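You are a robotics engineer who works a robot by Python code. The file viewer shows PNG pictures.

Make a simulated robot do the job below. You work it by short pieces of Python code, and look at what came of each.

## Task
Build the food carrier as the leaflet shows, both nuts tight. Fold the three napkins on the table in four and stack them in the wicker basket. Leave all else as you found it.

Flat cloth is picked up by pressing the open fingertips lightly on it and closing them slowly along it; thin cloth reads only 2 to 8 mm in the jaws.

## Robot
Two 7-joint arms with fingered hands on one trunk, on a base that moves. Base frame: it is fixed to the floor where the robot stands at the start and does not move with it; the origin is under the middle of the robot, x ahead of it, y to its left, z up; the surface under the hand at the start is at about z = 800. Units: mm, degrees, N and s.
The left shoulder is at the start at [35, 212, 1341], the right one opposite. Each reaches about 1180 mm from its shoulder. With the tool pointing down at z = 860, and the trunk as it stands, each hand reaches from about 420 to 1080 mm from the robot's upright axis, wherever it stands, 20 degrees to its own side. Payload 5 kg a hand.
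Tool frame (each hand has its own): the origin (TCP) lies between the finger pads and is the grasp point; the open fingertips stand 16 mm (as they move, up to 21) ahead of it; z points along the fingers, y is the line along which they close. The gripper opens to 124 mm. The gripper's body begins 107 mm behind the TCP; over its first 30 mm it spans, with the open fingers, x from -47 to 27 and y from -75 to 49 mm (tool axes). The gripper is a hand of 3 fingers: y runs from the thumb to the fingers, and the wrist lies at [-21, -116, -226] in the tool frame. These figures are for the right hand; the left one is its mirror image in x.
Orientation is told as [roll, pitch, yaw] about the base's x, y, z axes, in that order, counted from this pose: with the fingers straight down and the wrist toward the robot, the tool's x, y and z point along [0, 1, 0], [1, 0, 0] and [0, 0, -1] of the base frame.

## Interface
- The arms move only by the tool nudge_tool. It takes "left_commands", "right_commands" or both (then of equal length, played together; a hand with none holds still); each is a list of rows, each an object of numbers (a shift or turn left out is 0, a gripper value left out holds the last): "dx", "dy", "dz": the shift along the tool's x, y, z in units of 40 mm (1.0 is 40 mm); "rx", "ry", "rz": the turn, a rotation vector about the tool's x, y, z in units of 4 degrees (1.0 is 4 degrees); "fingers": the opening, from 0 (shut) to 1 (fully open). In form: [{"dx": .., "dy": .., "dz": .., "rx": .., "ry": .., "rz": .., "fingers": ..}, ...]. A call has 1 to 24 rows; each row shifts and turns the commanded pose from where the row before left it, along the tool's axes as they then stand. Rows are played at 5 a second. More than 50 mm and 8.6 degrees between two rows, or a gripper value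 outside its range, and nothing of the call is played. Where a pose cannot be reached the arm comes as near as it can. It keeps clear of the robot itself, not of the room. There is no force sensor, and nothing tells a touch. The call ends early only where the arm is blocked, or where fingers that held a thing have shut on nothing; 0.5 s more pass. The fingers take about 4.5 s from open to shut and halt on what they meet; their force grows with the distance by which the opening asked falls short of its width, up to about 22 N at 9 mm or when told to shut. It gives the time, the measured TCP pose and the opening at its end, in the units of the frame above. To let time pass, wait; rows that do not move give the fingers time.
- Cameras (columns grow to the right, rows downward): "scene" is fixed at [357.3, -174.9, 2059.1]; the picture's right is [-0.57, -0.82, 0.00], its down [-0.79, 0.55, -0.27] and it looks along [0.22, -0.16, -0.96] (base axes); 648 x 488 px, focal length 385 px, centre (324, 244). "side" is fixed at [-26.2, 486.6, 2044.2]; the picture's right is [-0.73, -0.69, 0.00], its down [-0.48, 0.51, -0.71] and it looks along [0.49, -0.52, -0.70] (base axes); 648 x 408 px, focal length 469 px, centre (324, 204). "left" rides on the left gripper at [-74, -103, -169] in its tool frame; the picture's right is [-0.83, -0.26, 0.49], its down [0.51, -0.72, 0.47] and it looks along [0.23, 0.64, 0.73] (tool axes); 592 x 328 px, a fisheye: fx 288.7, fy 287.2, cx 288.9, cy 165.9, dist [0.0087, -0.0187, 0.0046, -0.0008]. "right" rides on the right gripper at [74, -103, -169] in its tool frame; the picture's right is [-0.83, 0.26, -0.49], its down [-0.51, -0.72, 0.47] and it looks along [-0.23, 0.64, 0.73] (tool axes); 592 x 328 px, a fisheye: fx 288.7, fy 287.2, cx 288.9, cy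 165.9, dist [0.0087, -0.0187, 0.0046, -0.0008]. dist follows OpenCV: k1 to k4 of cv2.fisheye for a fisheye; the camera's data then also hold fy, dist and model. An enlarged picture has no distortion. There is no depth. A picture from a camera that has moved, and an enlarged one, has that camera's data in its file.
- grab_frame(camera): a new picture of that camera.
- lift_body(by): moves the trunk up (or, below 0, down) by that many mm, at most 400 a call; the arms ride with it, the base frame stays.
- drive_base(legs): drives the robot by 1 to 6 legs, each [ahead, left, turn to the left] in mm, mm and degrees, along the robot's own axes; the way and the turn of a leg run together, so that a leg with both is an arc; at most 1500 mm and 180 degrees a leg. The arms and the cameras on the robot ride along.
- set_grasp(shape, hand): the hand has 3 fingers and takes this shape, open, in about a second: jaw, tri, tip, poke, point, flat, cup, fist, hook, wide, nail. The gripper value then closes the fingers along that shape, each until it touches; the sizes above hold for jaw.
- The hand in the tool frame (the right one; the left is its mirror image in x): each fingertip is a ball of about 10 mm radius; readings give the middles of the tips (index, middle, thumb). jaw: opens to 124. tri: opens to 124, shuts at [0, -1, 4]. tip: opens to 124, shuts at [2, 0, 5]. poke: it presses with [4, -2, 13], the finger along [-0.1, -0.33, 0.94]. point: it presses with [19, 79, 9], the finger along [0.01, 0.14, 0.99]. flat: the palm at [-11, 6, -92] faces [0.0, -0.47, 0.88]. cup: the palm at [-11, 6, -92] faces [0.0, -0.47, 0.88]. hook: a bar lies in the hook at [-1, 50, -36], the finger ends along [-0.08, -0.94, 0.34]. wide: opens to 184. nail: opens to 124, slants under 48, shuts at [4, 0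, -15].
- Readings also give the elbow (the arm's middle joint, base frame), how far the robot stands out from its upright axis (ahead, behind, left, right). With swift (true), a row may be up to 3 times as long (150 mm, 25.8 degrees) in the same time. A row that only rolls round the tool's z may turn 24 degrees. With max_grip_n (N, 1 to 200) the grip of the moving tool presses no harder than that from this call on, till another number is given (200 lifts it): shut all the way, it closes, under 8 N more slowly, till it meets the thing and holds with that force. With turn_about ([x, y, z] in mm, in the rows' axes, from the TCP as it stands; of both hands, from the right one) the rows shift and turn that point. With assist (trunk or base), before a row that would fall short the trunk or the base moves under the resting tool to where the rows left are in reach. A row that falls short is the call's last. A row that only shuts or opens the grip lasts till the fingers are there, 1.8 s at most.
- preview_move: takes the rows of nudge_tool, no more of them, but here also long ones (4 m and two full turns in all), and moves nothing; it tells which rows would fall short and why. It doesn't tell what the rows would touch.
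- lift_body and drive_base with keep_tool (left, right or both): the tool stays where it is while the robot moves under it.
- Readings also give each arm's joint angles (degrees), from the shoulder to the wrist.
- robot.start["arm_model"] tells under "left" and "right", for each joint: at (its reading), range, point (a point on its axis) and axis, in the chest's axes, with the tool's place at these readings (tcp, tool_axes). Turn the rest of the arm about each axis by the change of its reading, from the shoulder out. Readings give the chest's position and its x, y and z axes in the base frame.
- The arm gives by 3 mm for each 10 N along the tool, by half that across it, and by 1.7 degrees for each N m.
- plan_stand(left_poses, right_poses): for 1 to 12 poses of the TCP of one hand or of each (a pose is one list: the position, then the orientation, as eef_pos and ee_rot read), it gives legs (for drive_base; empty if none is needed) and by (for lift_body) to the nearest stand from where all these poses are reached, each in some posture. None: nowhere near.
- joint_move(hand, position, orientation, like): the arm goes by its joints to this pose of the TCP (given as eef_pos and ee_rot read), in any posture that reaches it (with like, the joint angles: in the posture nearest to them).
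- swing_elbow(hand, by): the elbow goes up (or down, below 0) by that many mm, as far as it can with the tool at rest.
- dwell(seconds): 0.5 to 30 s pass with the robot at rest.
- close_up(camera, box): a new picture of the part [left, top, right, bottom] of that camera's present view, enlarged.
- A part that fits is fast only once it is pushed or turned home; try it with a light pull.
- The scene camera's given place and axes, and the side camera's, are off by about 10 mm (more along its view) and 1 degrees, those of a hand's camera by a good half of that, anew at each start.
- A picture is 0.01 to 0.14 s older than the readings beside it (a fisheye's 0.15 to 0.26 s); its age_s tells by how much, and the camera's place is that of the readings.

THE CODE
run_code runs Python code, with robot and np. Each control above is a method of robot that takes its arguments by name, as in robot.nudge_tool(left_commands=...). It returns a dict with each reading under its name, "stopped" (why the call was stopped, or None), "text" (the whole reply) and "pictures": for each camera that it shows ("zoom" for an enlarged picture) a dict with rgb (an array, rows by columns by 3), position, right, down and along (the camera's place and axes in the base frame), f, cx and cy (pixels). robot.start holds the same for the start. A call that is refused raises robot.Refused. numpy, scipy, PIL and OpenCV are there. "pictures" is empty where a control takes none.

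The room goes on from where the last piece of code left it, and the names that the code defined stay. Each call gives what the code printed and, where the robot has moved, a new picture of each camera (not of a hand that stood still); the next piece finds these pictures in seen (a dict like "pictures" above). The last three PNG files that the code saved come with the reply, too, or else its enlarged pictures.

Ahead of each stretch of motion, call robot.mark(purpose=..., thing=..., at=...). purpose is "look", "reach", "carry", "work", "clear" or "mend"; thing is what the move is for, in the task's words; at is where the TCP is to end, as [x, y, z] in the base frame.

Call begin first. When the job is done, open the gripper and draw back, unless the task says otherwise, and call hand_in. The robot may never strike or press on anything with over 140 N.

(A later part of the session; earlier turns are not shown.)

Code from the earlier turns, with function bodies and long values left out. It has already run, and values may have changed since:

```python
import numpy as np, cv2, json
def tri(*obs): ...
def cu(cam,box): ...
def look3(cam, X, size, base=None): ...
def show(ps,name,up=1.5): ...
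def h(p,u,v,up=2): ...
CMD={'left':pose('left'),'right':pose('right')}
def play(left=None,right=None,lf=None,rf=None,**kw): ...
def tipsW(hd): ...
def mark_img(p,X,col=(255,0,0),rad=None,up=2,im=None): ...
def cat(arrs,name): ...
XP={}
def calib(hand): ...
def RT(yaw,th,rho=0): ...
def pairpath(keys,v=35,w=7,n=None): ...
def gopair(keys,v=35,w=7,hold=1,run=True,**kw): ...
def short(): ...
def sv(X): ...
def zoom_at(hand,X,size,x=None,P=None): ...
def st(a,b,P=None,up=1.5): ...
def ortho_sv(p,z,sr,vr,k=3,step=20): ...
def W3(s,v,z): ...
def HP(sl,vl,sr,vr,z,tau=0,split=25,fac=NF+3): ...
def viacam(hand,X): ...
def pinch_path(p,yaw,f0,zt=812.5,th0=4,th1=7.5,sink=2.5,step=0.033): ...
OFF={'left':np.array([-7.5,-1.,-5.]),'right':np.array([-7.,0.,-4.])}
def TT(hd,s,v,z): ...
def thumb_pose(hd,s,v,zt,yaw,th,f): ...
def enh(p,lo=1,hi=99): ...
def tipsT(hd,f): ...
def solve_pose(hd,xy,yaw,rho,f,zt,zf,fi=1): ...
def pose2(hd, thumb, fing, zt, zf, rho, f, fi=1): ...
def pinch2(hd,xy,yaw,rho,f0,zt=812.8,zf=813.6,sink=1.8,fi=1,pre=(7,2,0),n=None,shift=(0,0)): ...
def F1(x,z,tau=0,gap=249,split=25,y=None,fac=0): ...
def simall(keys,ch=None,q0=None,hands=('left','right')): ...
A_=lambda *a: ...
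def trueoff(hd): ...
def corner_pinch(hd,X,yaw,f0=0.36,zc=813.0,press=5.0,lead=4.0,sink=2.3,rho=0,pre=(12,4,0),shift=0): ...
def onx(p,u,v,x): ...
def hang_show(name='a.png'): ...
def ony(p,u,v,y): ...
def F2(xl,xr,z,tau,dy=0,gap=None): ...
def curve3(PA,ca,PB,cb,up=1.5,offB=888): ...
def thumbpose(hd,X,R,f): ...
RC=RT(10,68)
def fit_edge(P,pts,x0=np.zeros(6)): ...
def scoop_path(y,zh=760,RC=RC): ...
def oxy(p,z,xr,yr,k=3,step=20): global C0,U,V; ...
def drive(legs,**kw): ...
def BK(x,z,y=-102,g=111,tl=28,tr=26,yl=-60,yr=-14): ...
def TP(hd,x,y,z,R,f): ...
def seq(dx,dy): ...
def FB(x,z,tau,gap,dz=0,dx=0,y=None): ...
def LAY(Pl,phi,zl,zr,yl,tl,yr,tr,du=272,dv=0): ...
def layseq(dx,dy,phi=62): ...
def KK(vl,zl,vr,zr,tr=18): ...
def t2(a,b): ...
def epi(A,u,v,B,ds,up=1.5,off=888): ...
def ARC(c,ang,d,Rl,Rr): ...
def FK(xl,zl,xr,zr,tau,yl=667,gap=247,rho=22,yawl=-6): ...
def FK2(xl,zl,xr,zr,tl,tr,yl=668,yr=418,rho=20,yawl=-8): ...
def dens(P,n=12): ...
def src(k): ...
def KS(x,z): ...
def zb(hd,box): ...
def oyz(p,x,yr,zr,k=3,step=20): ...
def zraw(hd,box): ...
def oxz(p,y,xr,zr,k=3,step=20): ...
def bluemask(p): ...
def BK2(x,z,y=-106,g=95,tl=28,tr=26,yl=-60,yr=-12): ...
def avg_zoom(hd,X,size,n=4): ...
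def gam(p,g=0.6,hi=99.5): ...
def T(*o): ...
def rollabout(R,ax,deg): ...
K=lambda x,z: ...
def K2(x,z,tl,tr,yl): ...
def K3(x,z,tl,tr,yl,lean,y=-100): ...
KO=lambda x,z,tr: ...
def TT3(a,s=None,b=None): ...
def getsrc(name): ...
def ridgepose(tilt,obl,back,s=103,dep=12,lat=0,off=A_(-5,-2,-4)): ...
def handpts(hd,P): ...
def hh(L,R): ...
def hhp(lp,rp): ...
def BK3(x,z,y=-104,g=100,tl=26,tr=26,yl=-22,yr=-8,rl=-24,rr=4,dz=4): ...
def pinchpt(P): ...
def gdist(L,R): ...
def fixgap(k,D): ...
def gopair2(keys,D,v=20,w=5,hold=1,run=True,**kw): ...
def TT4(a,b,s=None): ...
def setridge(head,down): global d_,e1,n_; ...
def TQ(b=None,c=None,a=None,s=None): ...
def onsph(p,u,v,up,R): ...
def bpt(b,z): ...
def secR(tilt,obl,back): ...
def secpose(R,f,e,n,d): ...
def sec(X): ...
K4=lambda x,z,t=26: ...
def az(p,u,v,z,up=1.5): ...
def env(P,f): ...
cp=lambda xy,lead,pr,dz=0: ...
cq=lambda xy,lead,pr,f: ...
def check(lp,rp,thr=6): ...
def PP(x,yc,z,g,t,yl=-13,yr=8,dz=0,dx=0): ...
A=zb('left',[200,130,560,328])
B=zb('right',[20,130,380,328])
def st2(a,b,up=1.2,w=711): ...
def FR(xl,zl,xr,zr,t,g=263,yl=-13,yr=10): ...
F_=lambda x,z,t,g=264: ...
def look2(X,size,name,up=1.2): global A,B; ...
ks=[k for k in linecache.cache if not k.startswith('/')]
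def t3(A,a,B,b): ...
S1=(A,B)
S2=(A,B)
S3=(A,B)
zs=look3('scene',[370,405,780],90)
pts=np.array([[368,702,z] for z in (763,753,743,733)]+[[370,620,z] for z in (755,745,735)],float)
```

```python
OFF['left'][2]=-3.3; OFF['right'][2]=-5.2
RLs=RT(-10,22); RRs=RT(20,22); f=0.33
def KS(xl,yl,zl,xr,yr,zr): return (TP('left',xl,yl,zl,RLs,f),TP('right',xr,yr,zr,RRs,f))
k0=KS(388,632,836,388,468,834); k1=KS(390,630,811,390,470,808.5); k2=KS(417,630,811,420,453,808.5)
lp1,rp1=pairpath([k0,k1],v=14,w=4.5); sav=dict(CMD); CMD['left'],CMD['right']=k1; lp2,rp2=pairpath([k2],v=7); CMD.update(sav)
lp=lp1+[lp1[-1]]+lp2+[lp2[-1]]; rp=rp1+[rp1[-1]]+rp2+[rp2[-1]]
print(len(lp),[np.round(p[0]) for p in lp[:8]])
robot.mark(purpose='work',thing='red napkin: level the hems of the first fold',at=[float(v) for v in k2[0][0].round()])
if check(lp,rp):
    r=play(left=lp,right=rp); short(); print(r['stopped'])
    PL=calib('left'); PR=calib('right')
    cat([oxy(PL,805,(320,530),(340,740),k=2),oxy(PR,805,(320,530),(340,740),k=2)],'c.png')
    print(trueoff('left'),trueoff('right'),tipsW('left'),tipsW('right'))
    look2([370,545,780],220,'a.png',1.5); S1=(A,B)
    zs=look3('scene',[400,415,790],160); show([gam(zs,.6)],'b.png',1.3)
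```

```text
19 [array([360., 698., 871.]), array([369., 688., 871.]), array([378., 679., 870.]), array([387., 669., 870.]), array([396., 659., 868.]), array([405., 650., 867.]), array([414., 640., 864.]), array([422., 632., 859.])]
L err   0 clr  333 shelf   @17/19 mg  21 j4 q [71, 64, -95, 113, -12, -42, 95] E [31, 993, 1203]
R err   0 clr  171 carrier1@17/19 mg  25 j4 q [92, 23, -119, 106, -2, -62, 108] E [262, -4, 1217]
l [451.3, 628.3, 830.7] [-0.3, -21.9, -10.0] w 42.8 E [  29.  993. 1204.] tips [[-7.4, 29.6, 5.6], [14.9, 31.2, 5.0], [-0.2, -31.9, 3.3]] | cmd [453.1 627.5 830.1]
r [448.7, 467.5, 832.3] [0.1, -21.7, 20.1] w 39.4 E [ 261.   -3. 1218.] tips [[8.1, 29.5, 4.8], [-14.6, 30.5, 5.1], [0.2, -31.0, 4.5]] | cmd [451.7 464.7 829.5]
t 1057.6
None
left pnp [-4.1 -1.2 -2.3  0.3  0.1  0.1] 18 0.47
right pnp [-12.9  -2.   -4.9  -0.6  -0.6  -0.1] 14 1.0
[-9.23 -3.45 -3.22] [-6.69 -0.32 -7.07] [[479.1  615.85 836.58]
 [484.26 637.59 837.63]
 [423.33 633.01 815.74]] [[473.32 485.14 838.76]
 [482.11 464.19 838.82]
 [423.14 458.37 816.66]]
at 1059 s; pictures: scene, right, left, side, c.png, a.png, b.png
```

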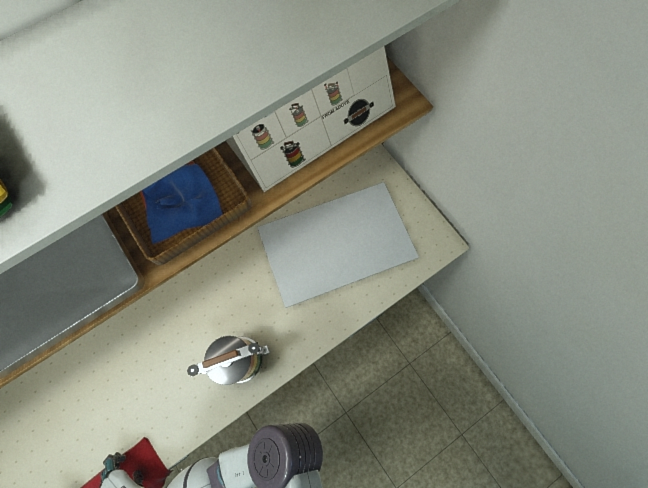

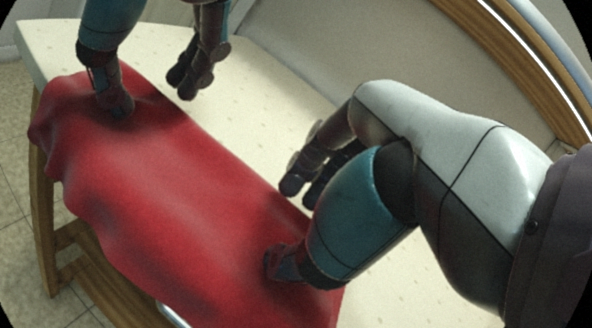

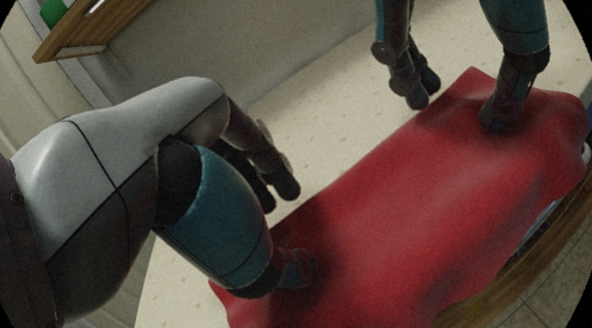

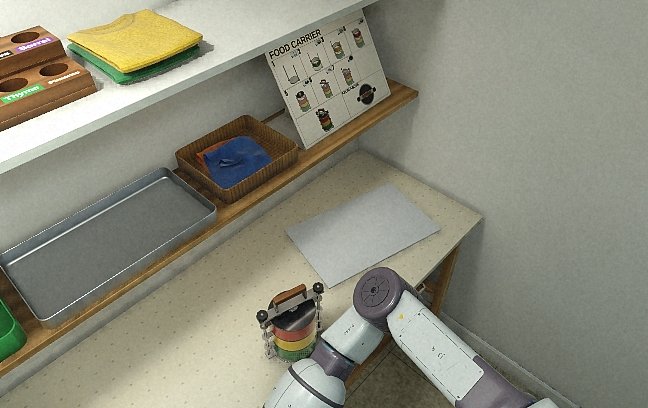

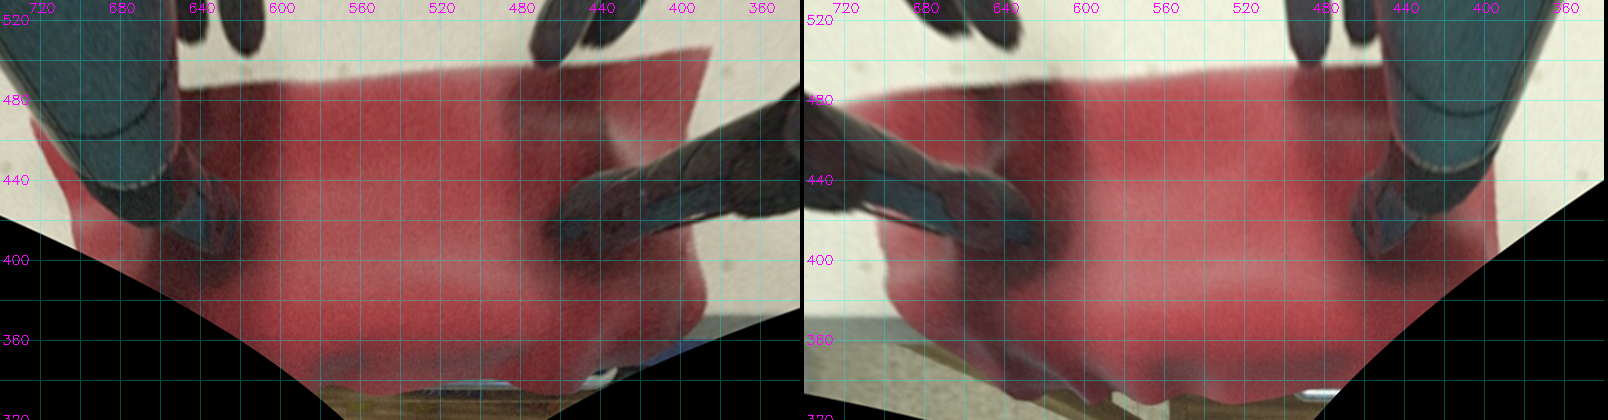

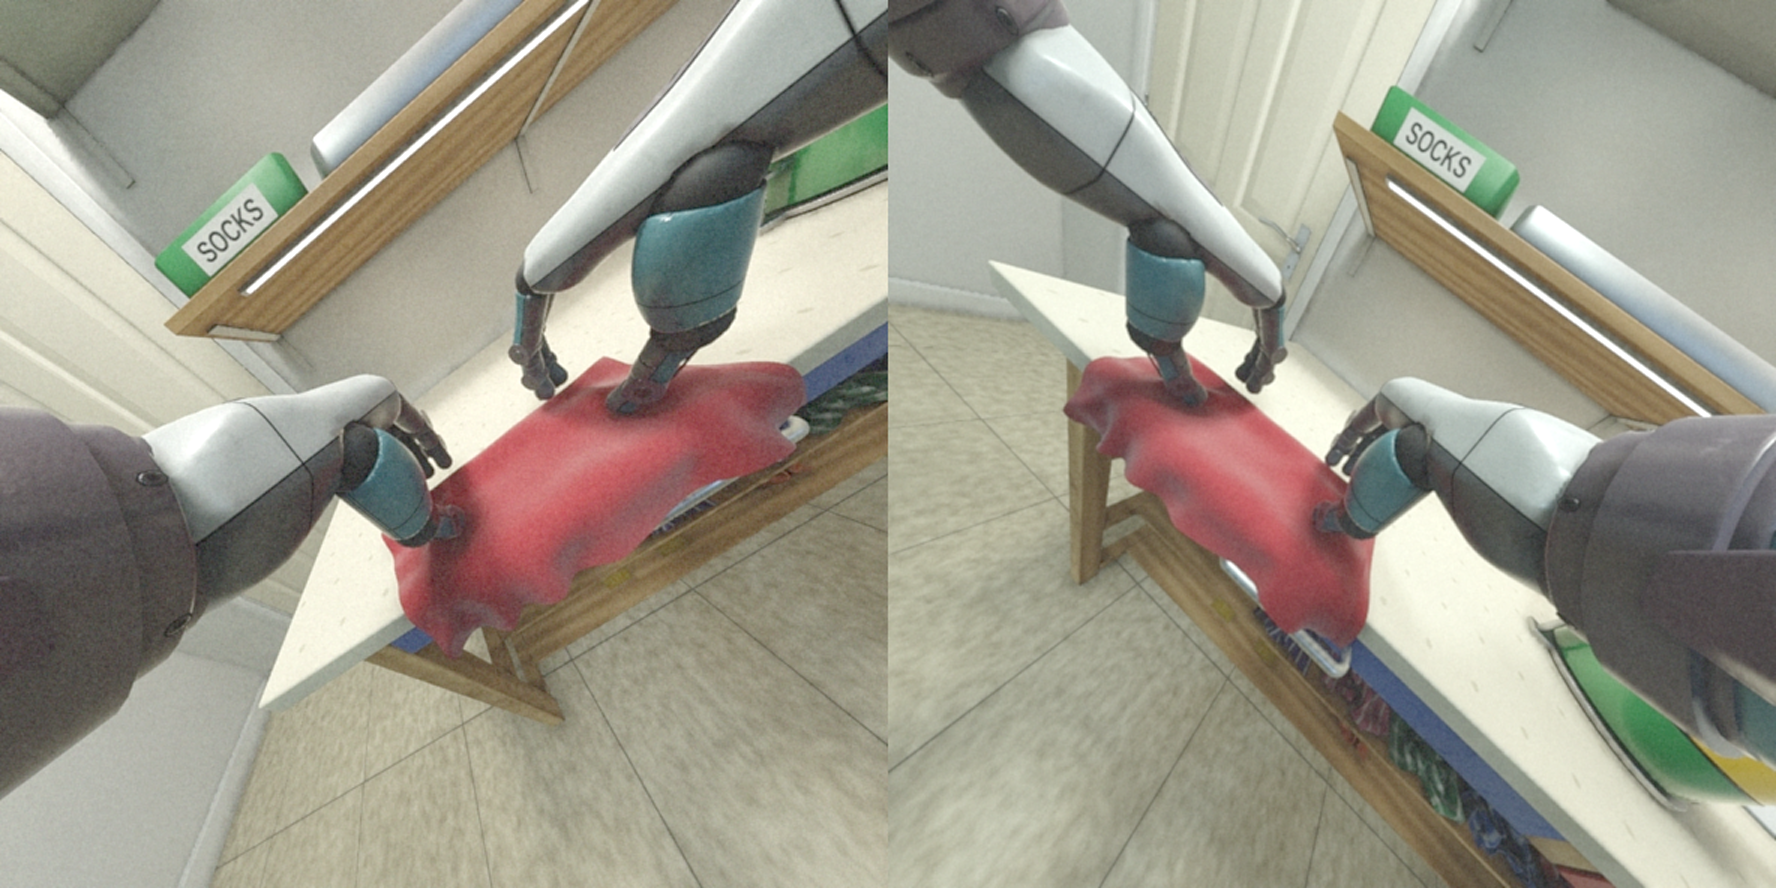

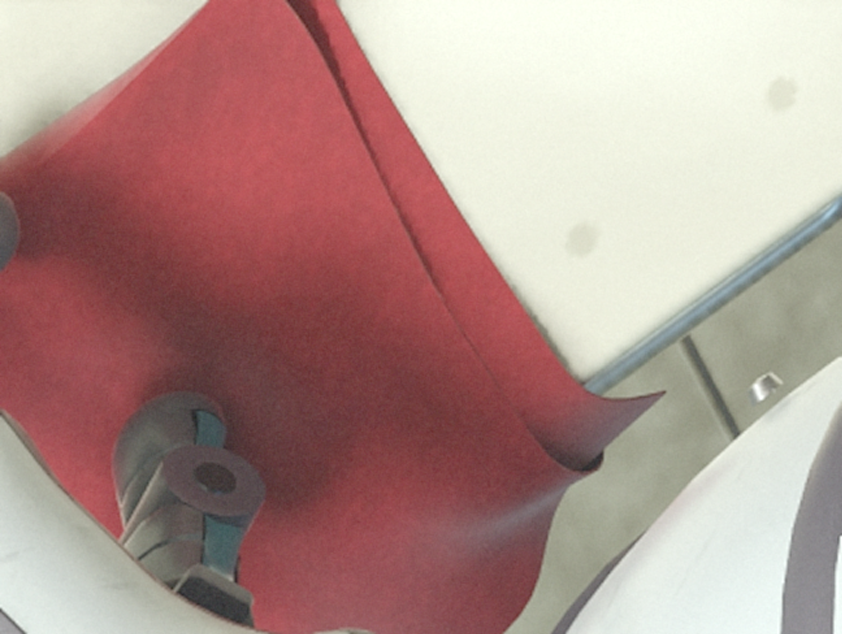

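```python
XP['right']=np.array([-8.0,-2.6,1.5,-0.8,0.8,0.4]) if False else XP['right']
print(XP)
a=zb('left',[440,110,592,262]); b=zb('right',[130,318,300,328])
show([gam(a,.6),gam(b,.6)],'a.png',1.5); S3=(a,b)
a=zb('left',[250,318,420,328]); b=zb('right',[10,80,150,220])
show([gam(a,.6),gam(b,.6)],'b.png',1.5); S2=(a,b)
zs=look3('scene',[370,405,780],90); show([gam(zs,.6)],'c.png',1.3)
```

```text
{'left': array([-4.11, -1.2 , -2.35,  0.28,  0.09,  0.05]), 'right': array([-12.95,  -1.99,  -4.92,  -0.58,  -0.61,  -0.05])}
at 1059 s; pictures: a.png, b.png, c.png
```

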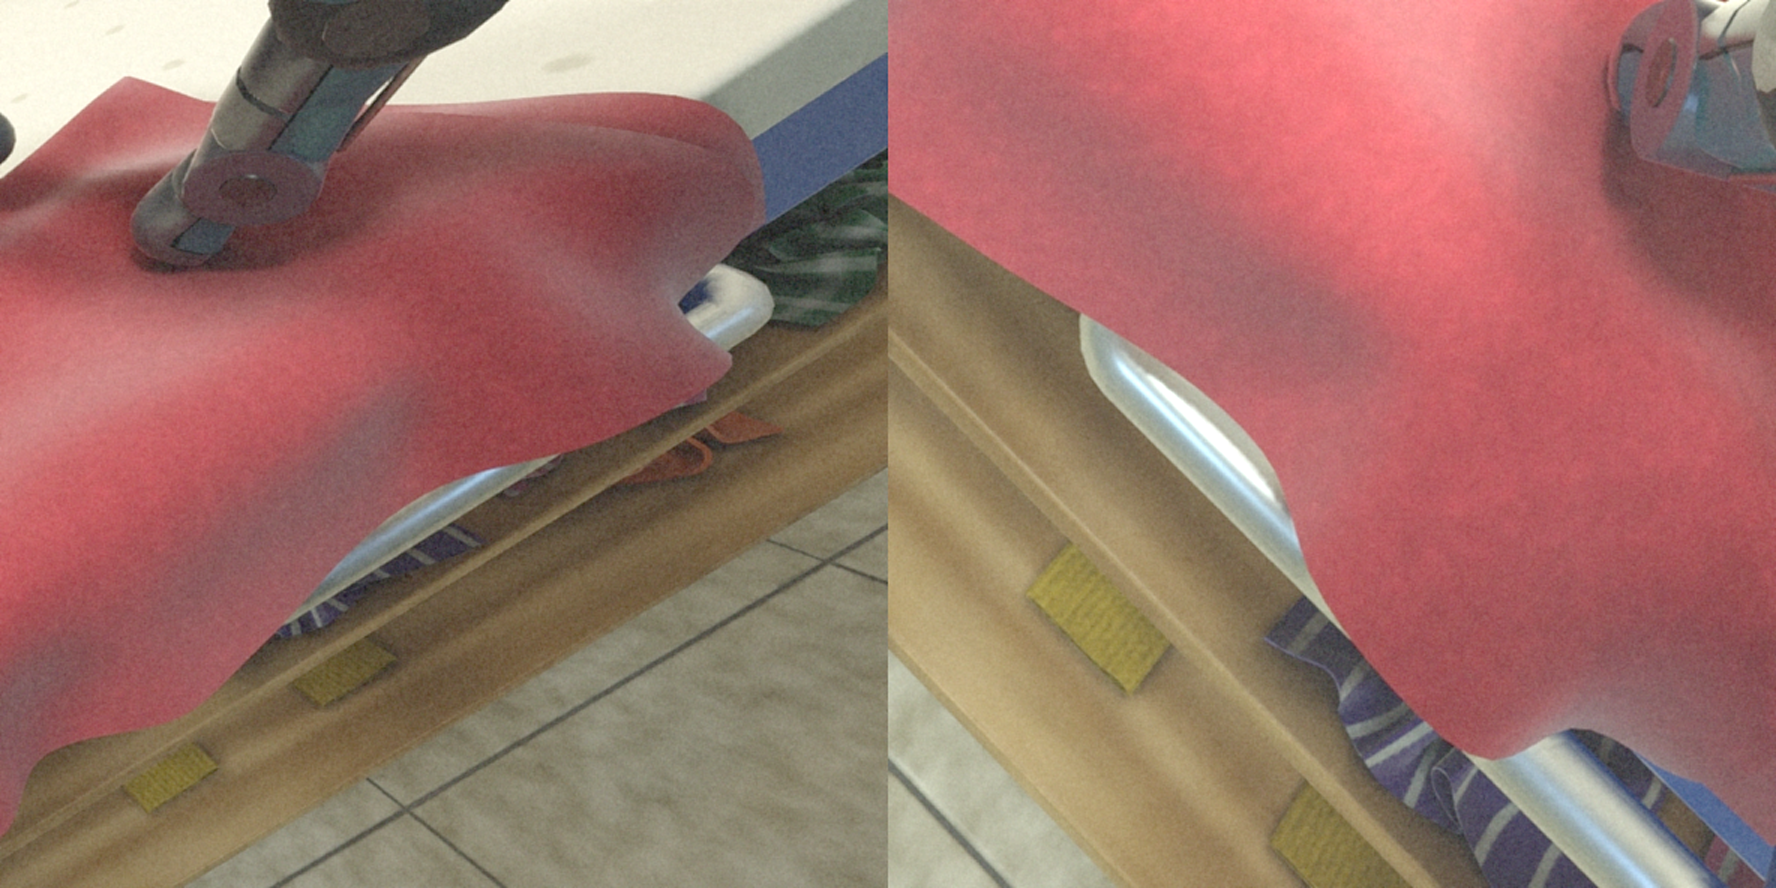

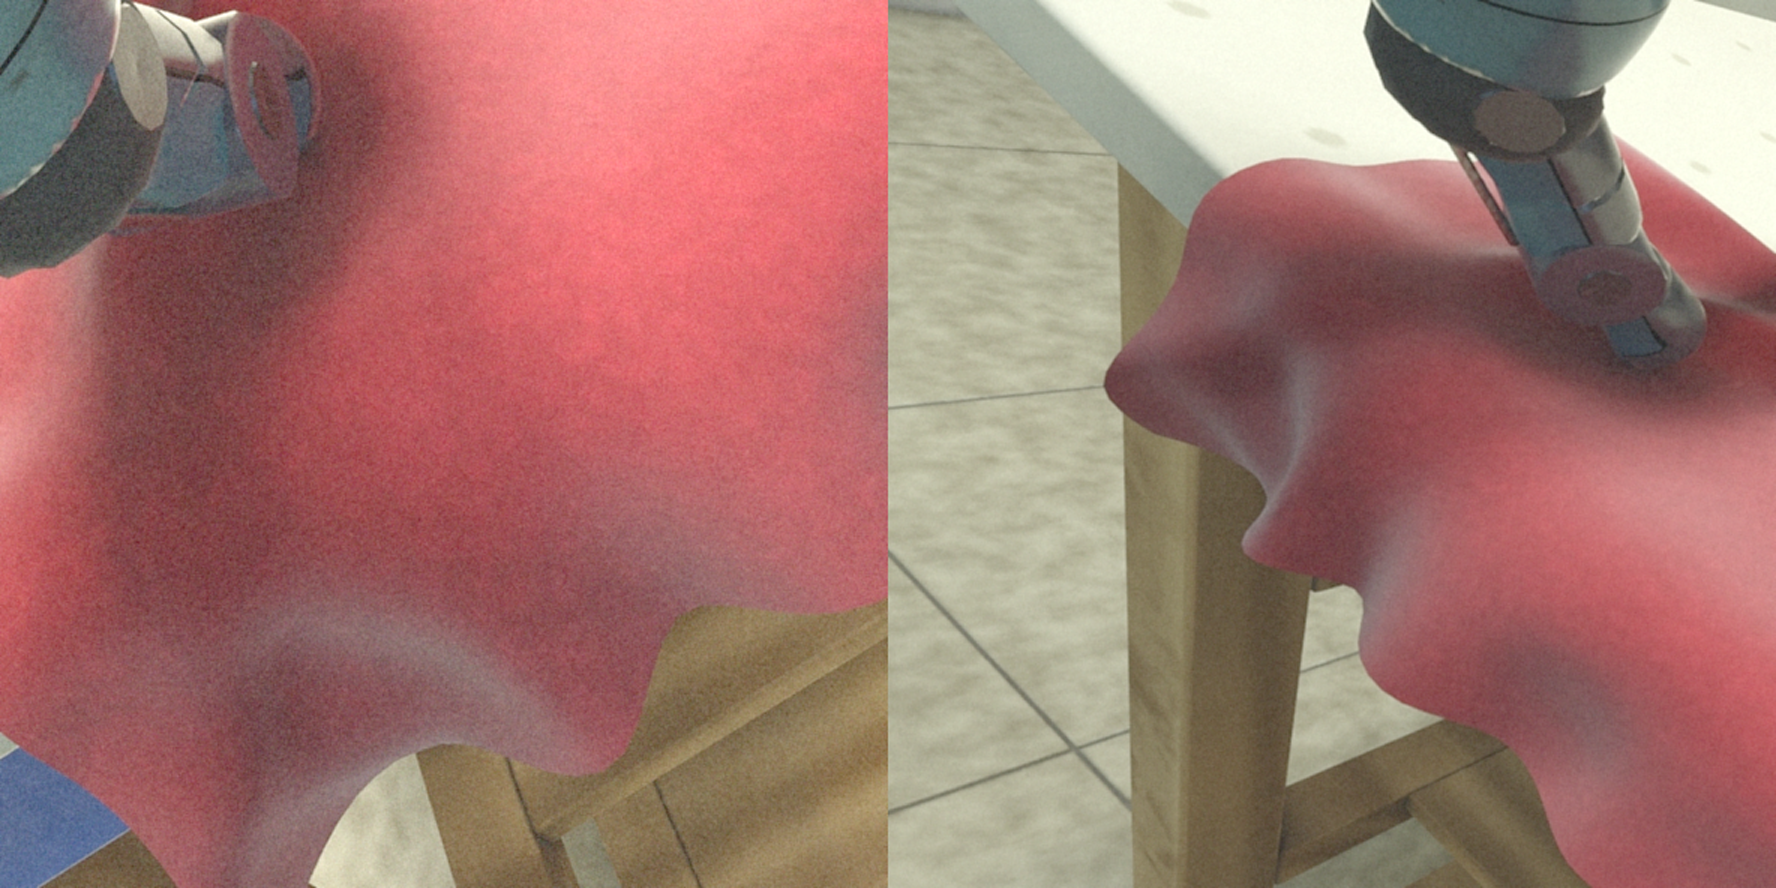

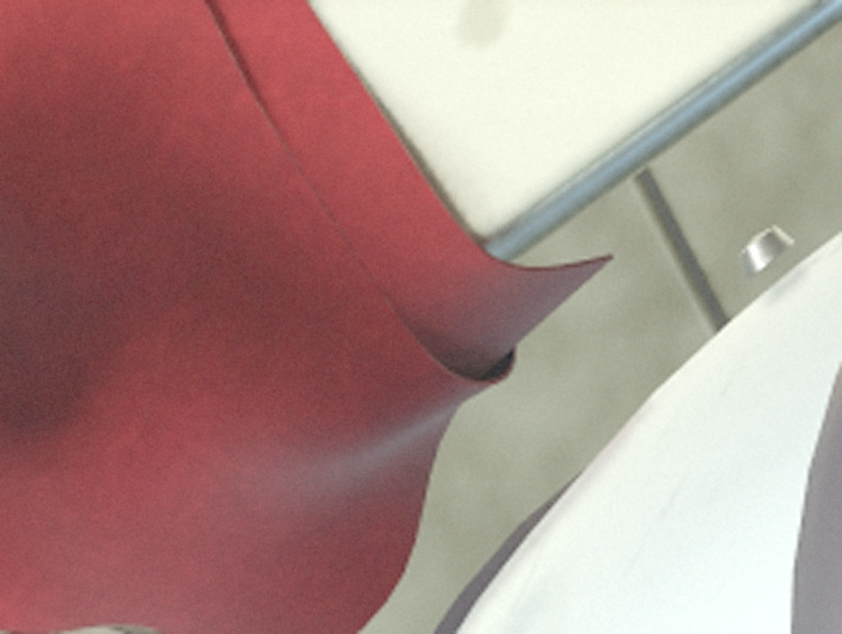

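```python
XP['right']=np.array([-8.4,-2.7,0.7,-0.8,0.7,0.4])
b=zb('right',[130,318,300,328]); S3=(S3[0],b); b=zb('right',[10,80,150,220]); S2=(S2[0],b)
print('RB',tri(h(S3[0],765,222,1.5),h(zs,612,257,1.3)))
print('RT curl',tri(h(S3[0],757,195,1.5),h(zs,500,378,1.3)))
t3(S3[0],(730,362),S3[1],(1490,758))
t3(S3[0],(680,305),S3[1],(1580,729))
t3(S3[0],(410,503),S3[1],(1245,425))
t3(S2[0],(598,774),S2[1],(1243,547))
t3(S2[0],(850,612),S2[1],(1368,668))
a=zb('left',[190,318,400,328]); b=zb('right',[215,318,345,328])
show([gam(a,.6),gam(b,.6)],'a.png',1.5); S4=(a,b)
```

```text
RB (array([363.72, 382.02, 770.29]), [0.5, 0.5])
RT curl (array([359.65, 394.98, 787.85]), [0.6, 0.6])
[347.9 421.7 771.5] [1.1, 1.1]
[357.9 412.8 773.6] [0.2, 0.2]
[361.2 471.6 759.7] [1.0, 1.0]
[347.5 633.8 762.5] [0.6, 0.6]
[348.6 599.  760.9] [0.7, 0.7]
at 1059 s; pictures: a.png
```

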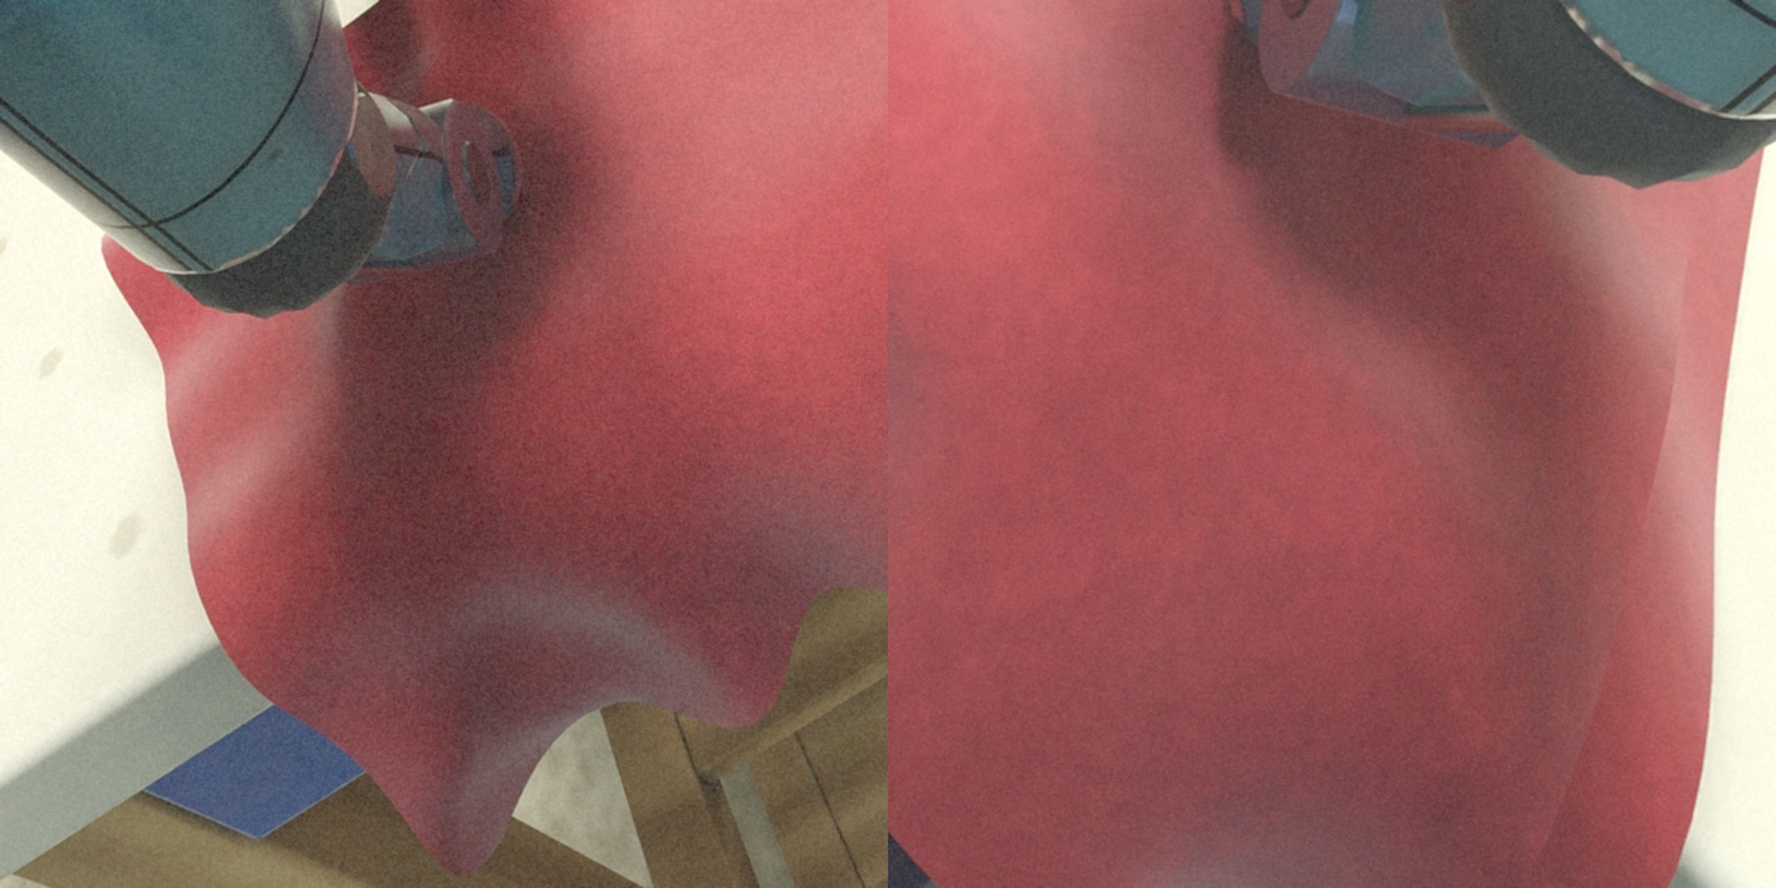

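```python
RG=RT(80,3,16); g0=(A_(465,538,924)-RG[:,2]*58,RG)
l0=(CMD['left'][0]+[-1,0,16],CMD['left'][1]); r0=(CMD['right'][0]+[0,0,18],CMD['right'][1])
OFF['left']=A_(-6,-2.5,0); l1=TP('left',335,590,838,RT(-2,40),0.55); l2=TP('left',305,555,785,RT(5,58),0.68)
OFF['left']=A_(-4.5,-2.5,3); l3=TP('left',318,535,724,RC,0.70)
r1=(A_(458,485,905),RT(42,15,4)); r2=(A_(463,505,950),RT(62,8,10))
robot.mark(purpose='reach',thing='red napkin: middle of the hems',at=[float(v) for v in l3[0].round()])
gopair([(l0,r0),(l1,r1),(l2,r2),(l3,g0)],v=24,w=6,lf=[None,None,0.70],rf=[None,None,0.62],hold=2)
PR=calib('right'); PL=robot.grab_frame(camera='left')['pictures']['left']; print(PL['position'],PR['position'],trueoff('right'))
Z=zb('left',[240,10,560,328]); Z0=cu('left',[240,10,560,328])
cat([oyz(Z0,366,(360,740),(690,840),k=4)],'b.png')
cat([oxy(PR,805,(320,530),(360,740),k=3)],'c.png'); show([gam(Z0,.6)],'a.png',1.5)
```

```text
rows 14
L err   0 clr  327 shelf   @0/14 mg  17 j6 q [42, 42, -95, 100, -75, -97, 120] E [2, 871, 1003]
R err   1 clr  122 shelf   @13/14 mg   0 j3 q [124, 0, -147, 76, 20, 37, 100] E [287, 168, 1470]
l [337.5, 540.9, 772.9] [0.6, -68.0, 9.3] w 84.0 E [   9.  872. 1007.] tips [[-8.0, 53.4, 6.1], [15.3, 52.9, 5.2], [0.7, -54.0, 2.9]] | cmd [338.6 540.3 773. ]
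r [478.5, 533.3, 980.3] [15.9, -3.0, 80.0] w 75.5 E [ 291.  146. 1457.] tips [[9.3, 47.0, 4.7], [-14.8, 47.7, 4.4], [0.2, -49.5, 3.4]] | cmd [480.2 532.4 979.7]
t 1062.8
right pnp [-2.  -2.  -2.4 -0.5 -0.5  0.4] 13 0.41
[157.3 435.7 740.1] [ 432.67  424.08 1155.06] [-3.35  1.33 -8.21]
at 1063 s; pictures: scene, right, left, side, b.png, c.png, a.png
```

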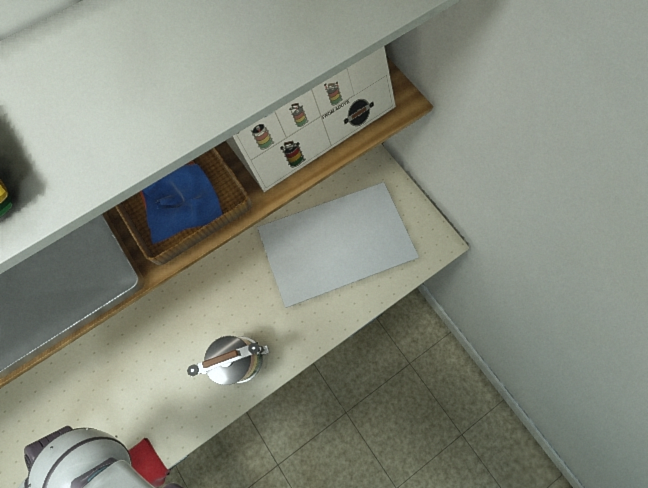

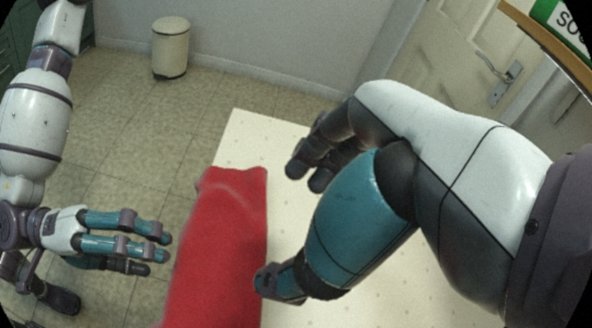

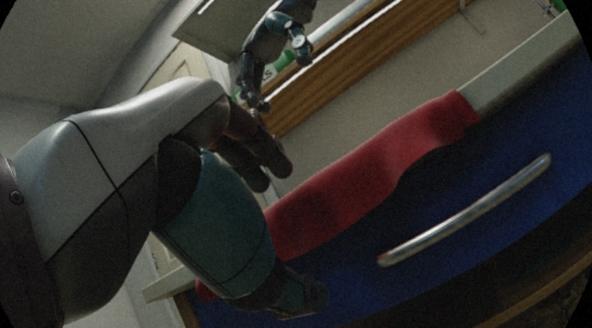

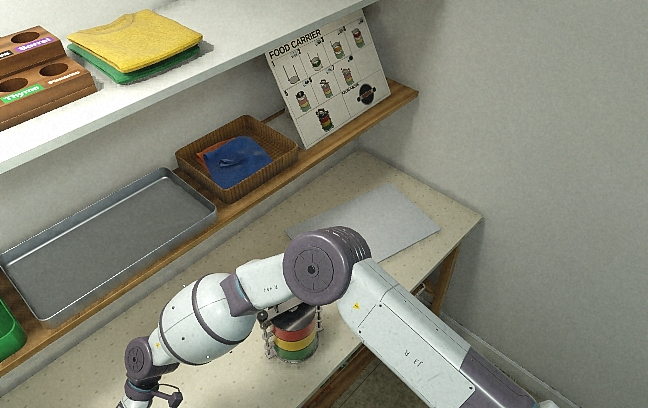

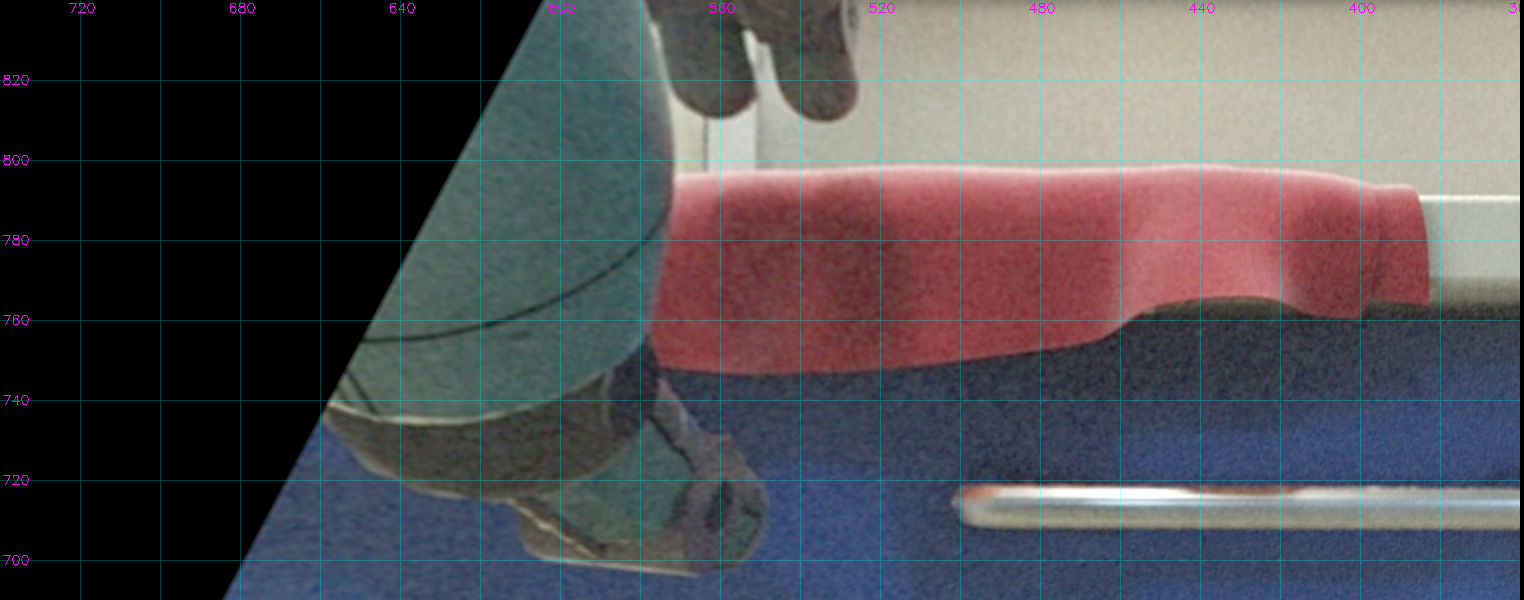

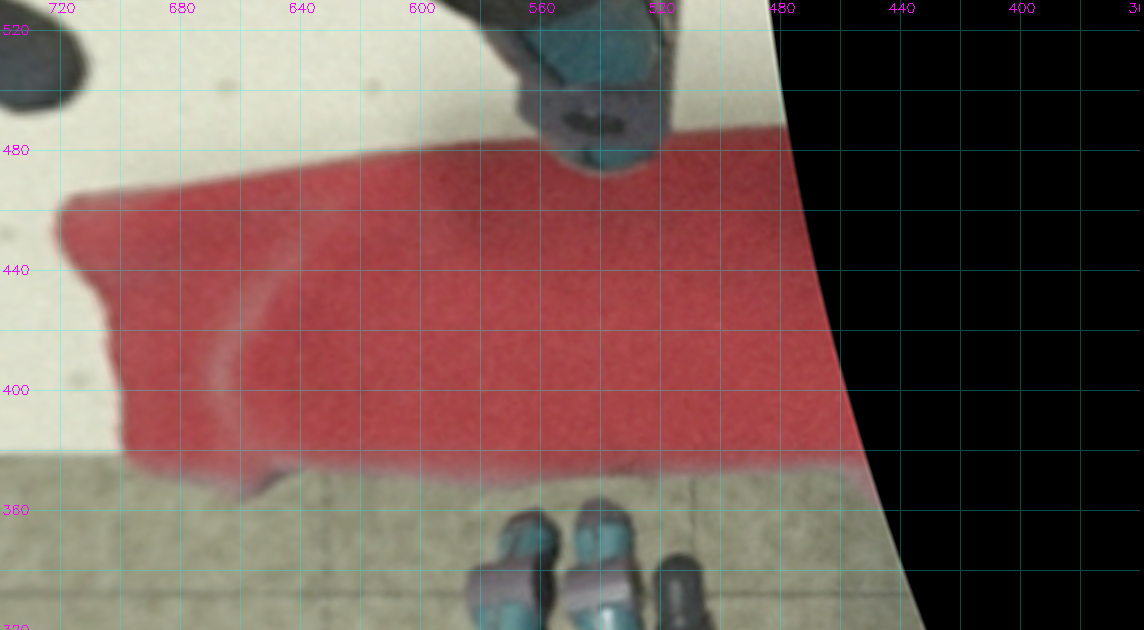

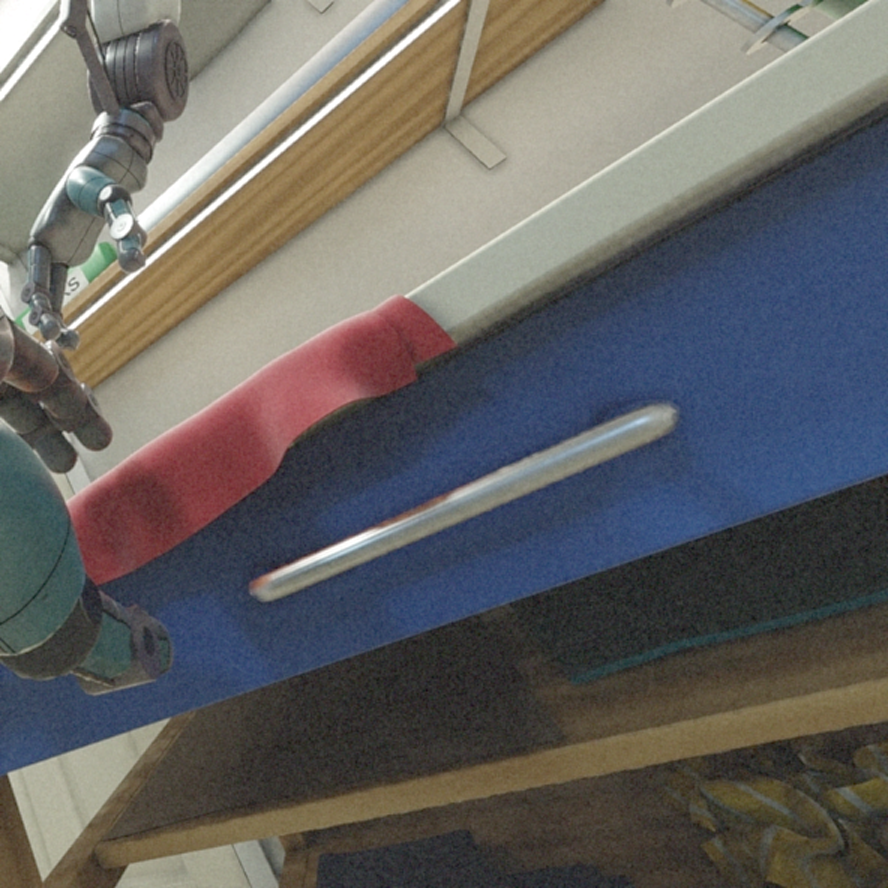

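```python
def avg_box(hd,box,n=5):
    Z=[cu(hd,box) for _ in range(n)]; z=dict(Z[0]); z['rgb']=np.mean([q['rgb'] for q in Z],0).astype(np.uint8); return z
Z1=avg_box('left',[370,80,490,200]); Z2=avg_box('left',[260,165,380,285]); Z3=avg_box('left',[165,255,238,328])
show([gam(Z1,.5),gam(Z2,.5)],'a.png',1.5); show([gam(Z3,.5)],'b.png',1.2)
zs=look3('scene',[380,420,785],130); show([gam(zs,.6)],'c.png',1.3)
```

```text
at 1063 s; pictures: a.png, b.png, c.png
```

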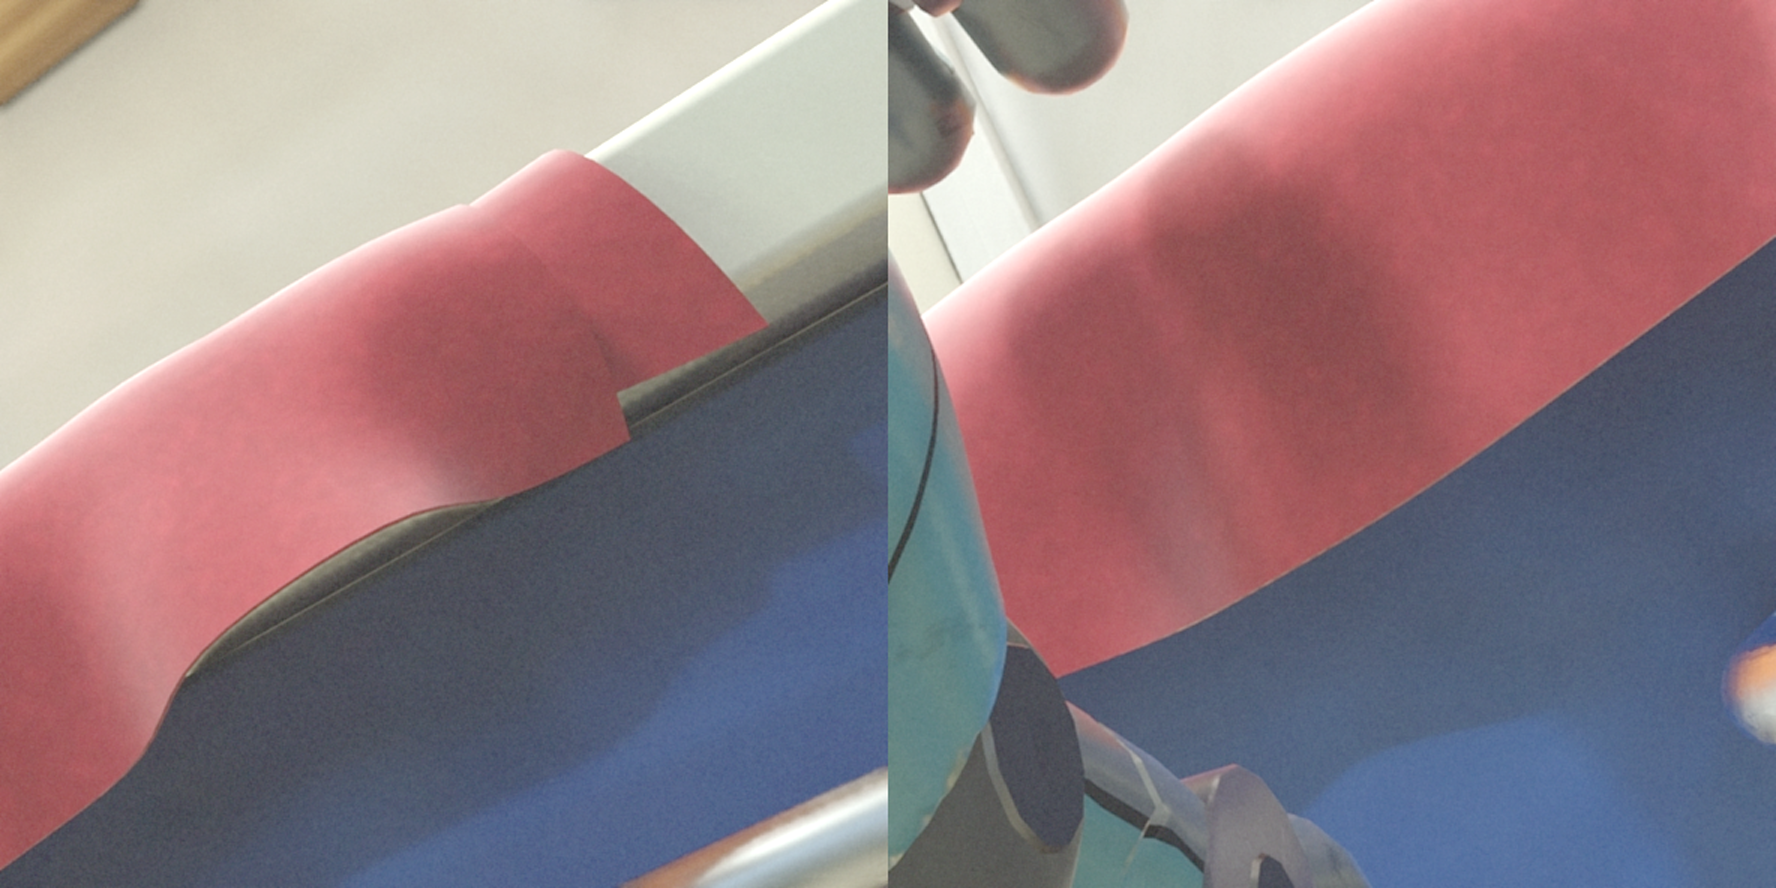

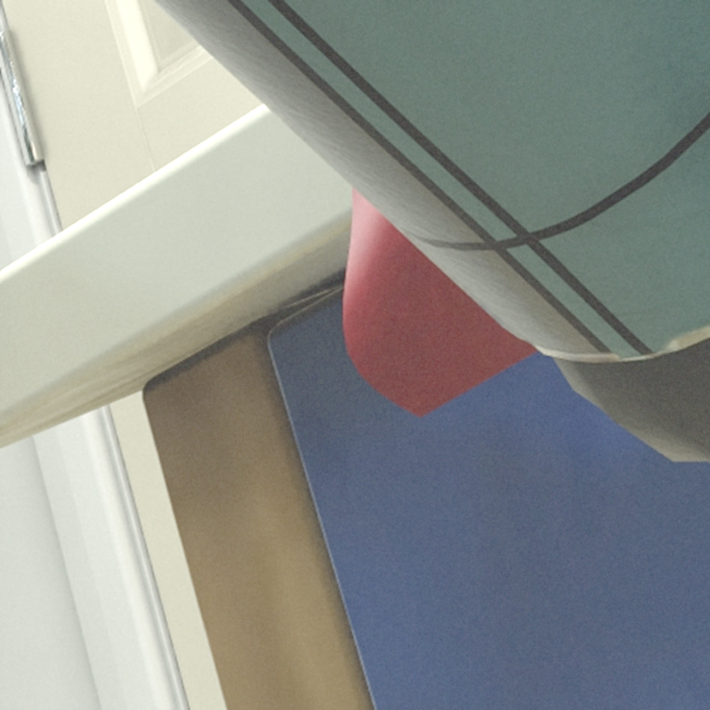

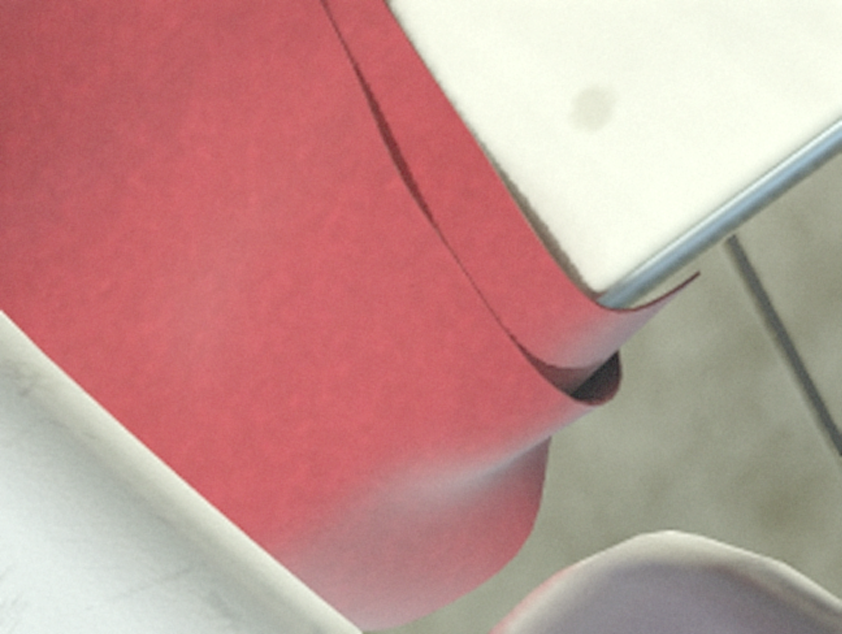

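```python
y=534
way=[((338,728),0.65),((356,731),0.62),((370,733),0.60),((379,738),0.57),((379,748),0.50),((377,756),0.45),((372,762),0.40),((367,767),0.36),((363.5,773),0.31)]
lp=[thumbpose('left',(x,y,z),RC,f) for (x,z),f in way]; lf=[f for _,f in way]
robot.mark(purpose='reach',thing='red napkin: middle of the hems',at=[float(v) for v in thumbpose('left',(358,y,788),RC,0)[0].round()])
if check(lp,None):
    r=play(left=lp,lf=lf); short(); print(r['stopped'])
    Z=[zoom_at('left',[362,520,778],90) for _ in range(4)]; B=dict(Z[0]); B['rgb']=np.mean([q['rgb'] for q in Z],0).astype(np.uint8)
    A=zoom_at('right',[375,540,800],150,XP['right'])
    show([gam(B,.5),gam(A,.6)],'a.png',1.5)
```

```text
L err   0 clr  398 carrier2@3/9 mg  18 j6 q [46, 42, -95, 101, -72, -95, 119] E [26, 873, 1018]
l [374.9, 538.8, 799.1] [-0.2, -68.2, 10.1] w 42.5 E [  23.  874. 1017.] tips [[-8.1, 29.0, 5.1], [15.0, 30.0, 5.5], [-0.2, -31.6, 4.1]] | cmd [375.2 537.8 799.6]
r [478.8, 533.4, 980.2] [15.8, -3.0, 79.9] w 75.5 E [ 291.  146. 1457.] tips [[9.3, 47.0, 4.7], [-14.8, 47.7, 4.4], [0.2, -49.5, 3.4]] | cmd [480.2 532.4 979.7]
t 1065.1
None
at 1065 s; pictures: scene, left, side, a.png
```

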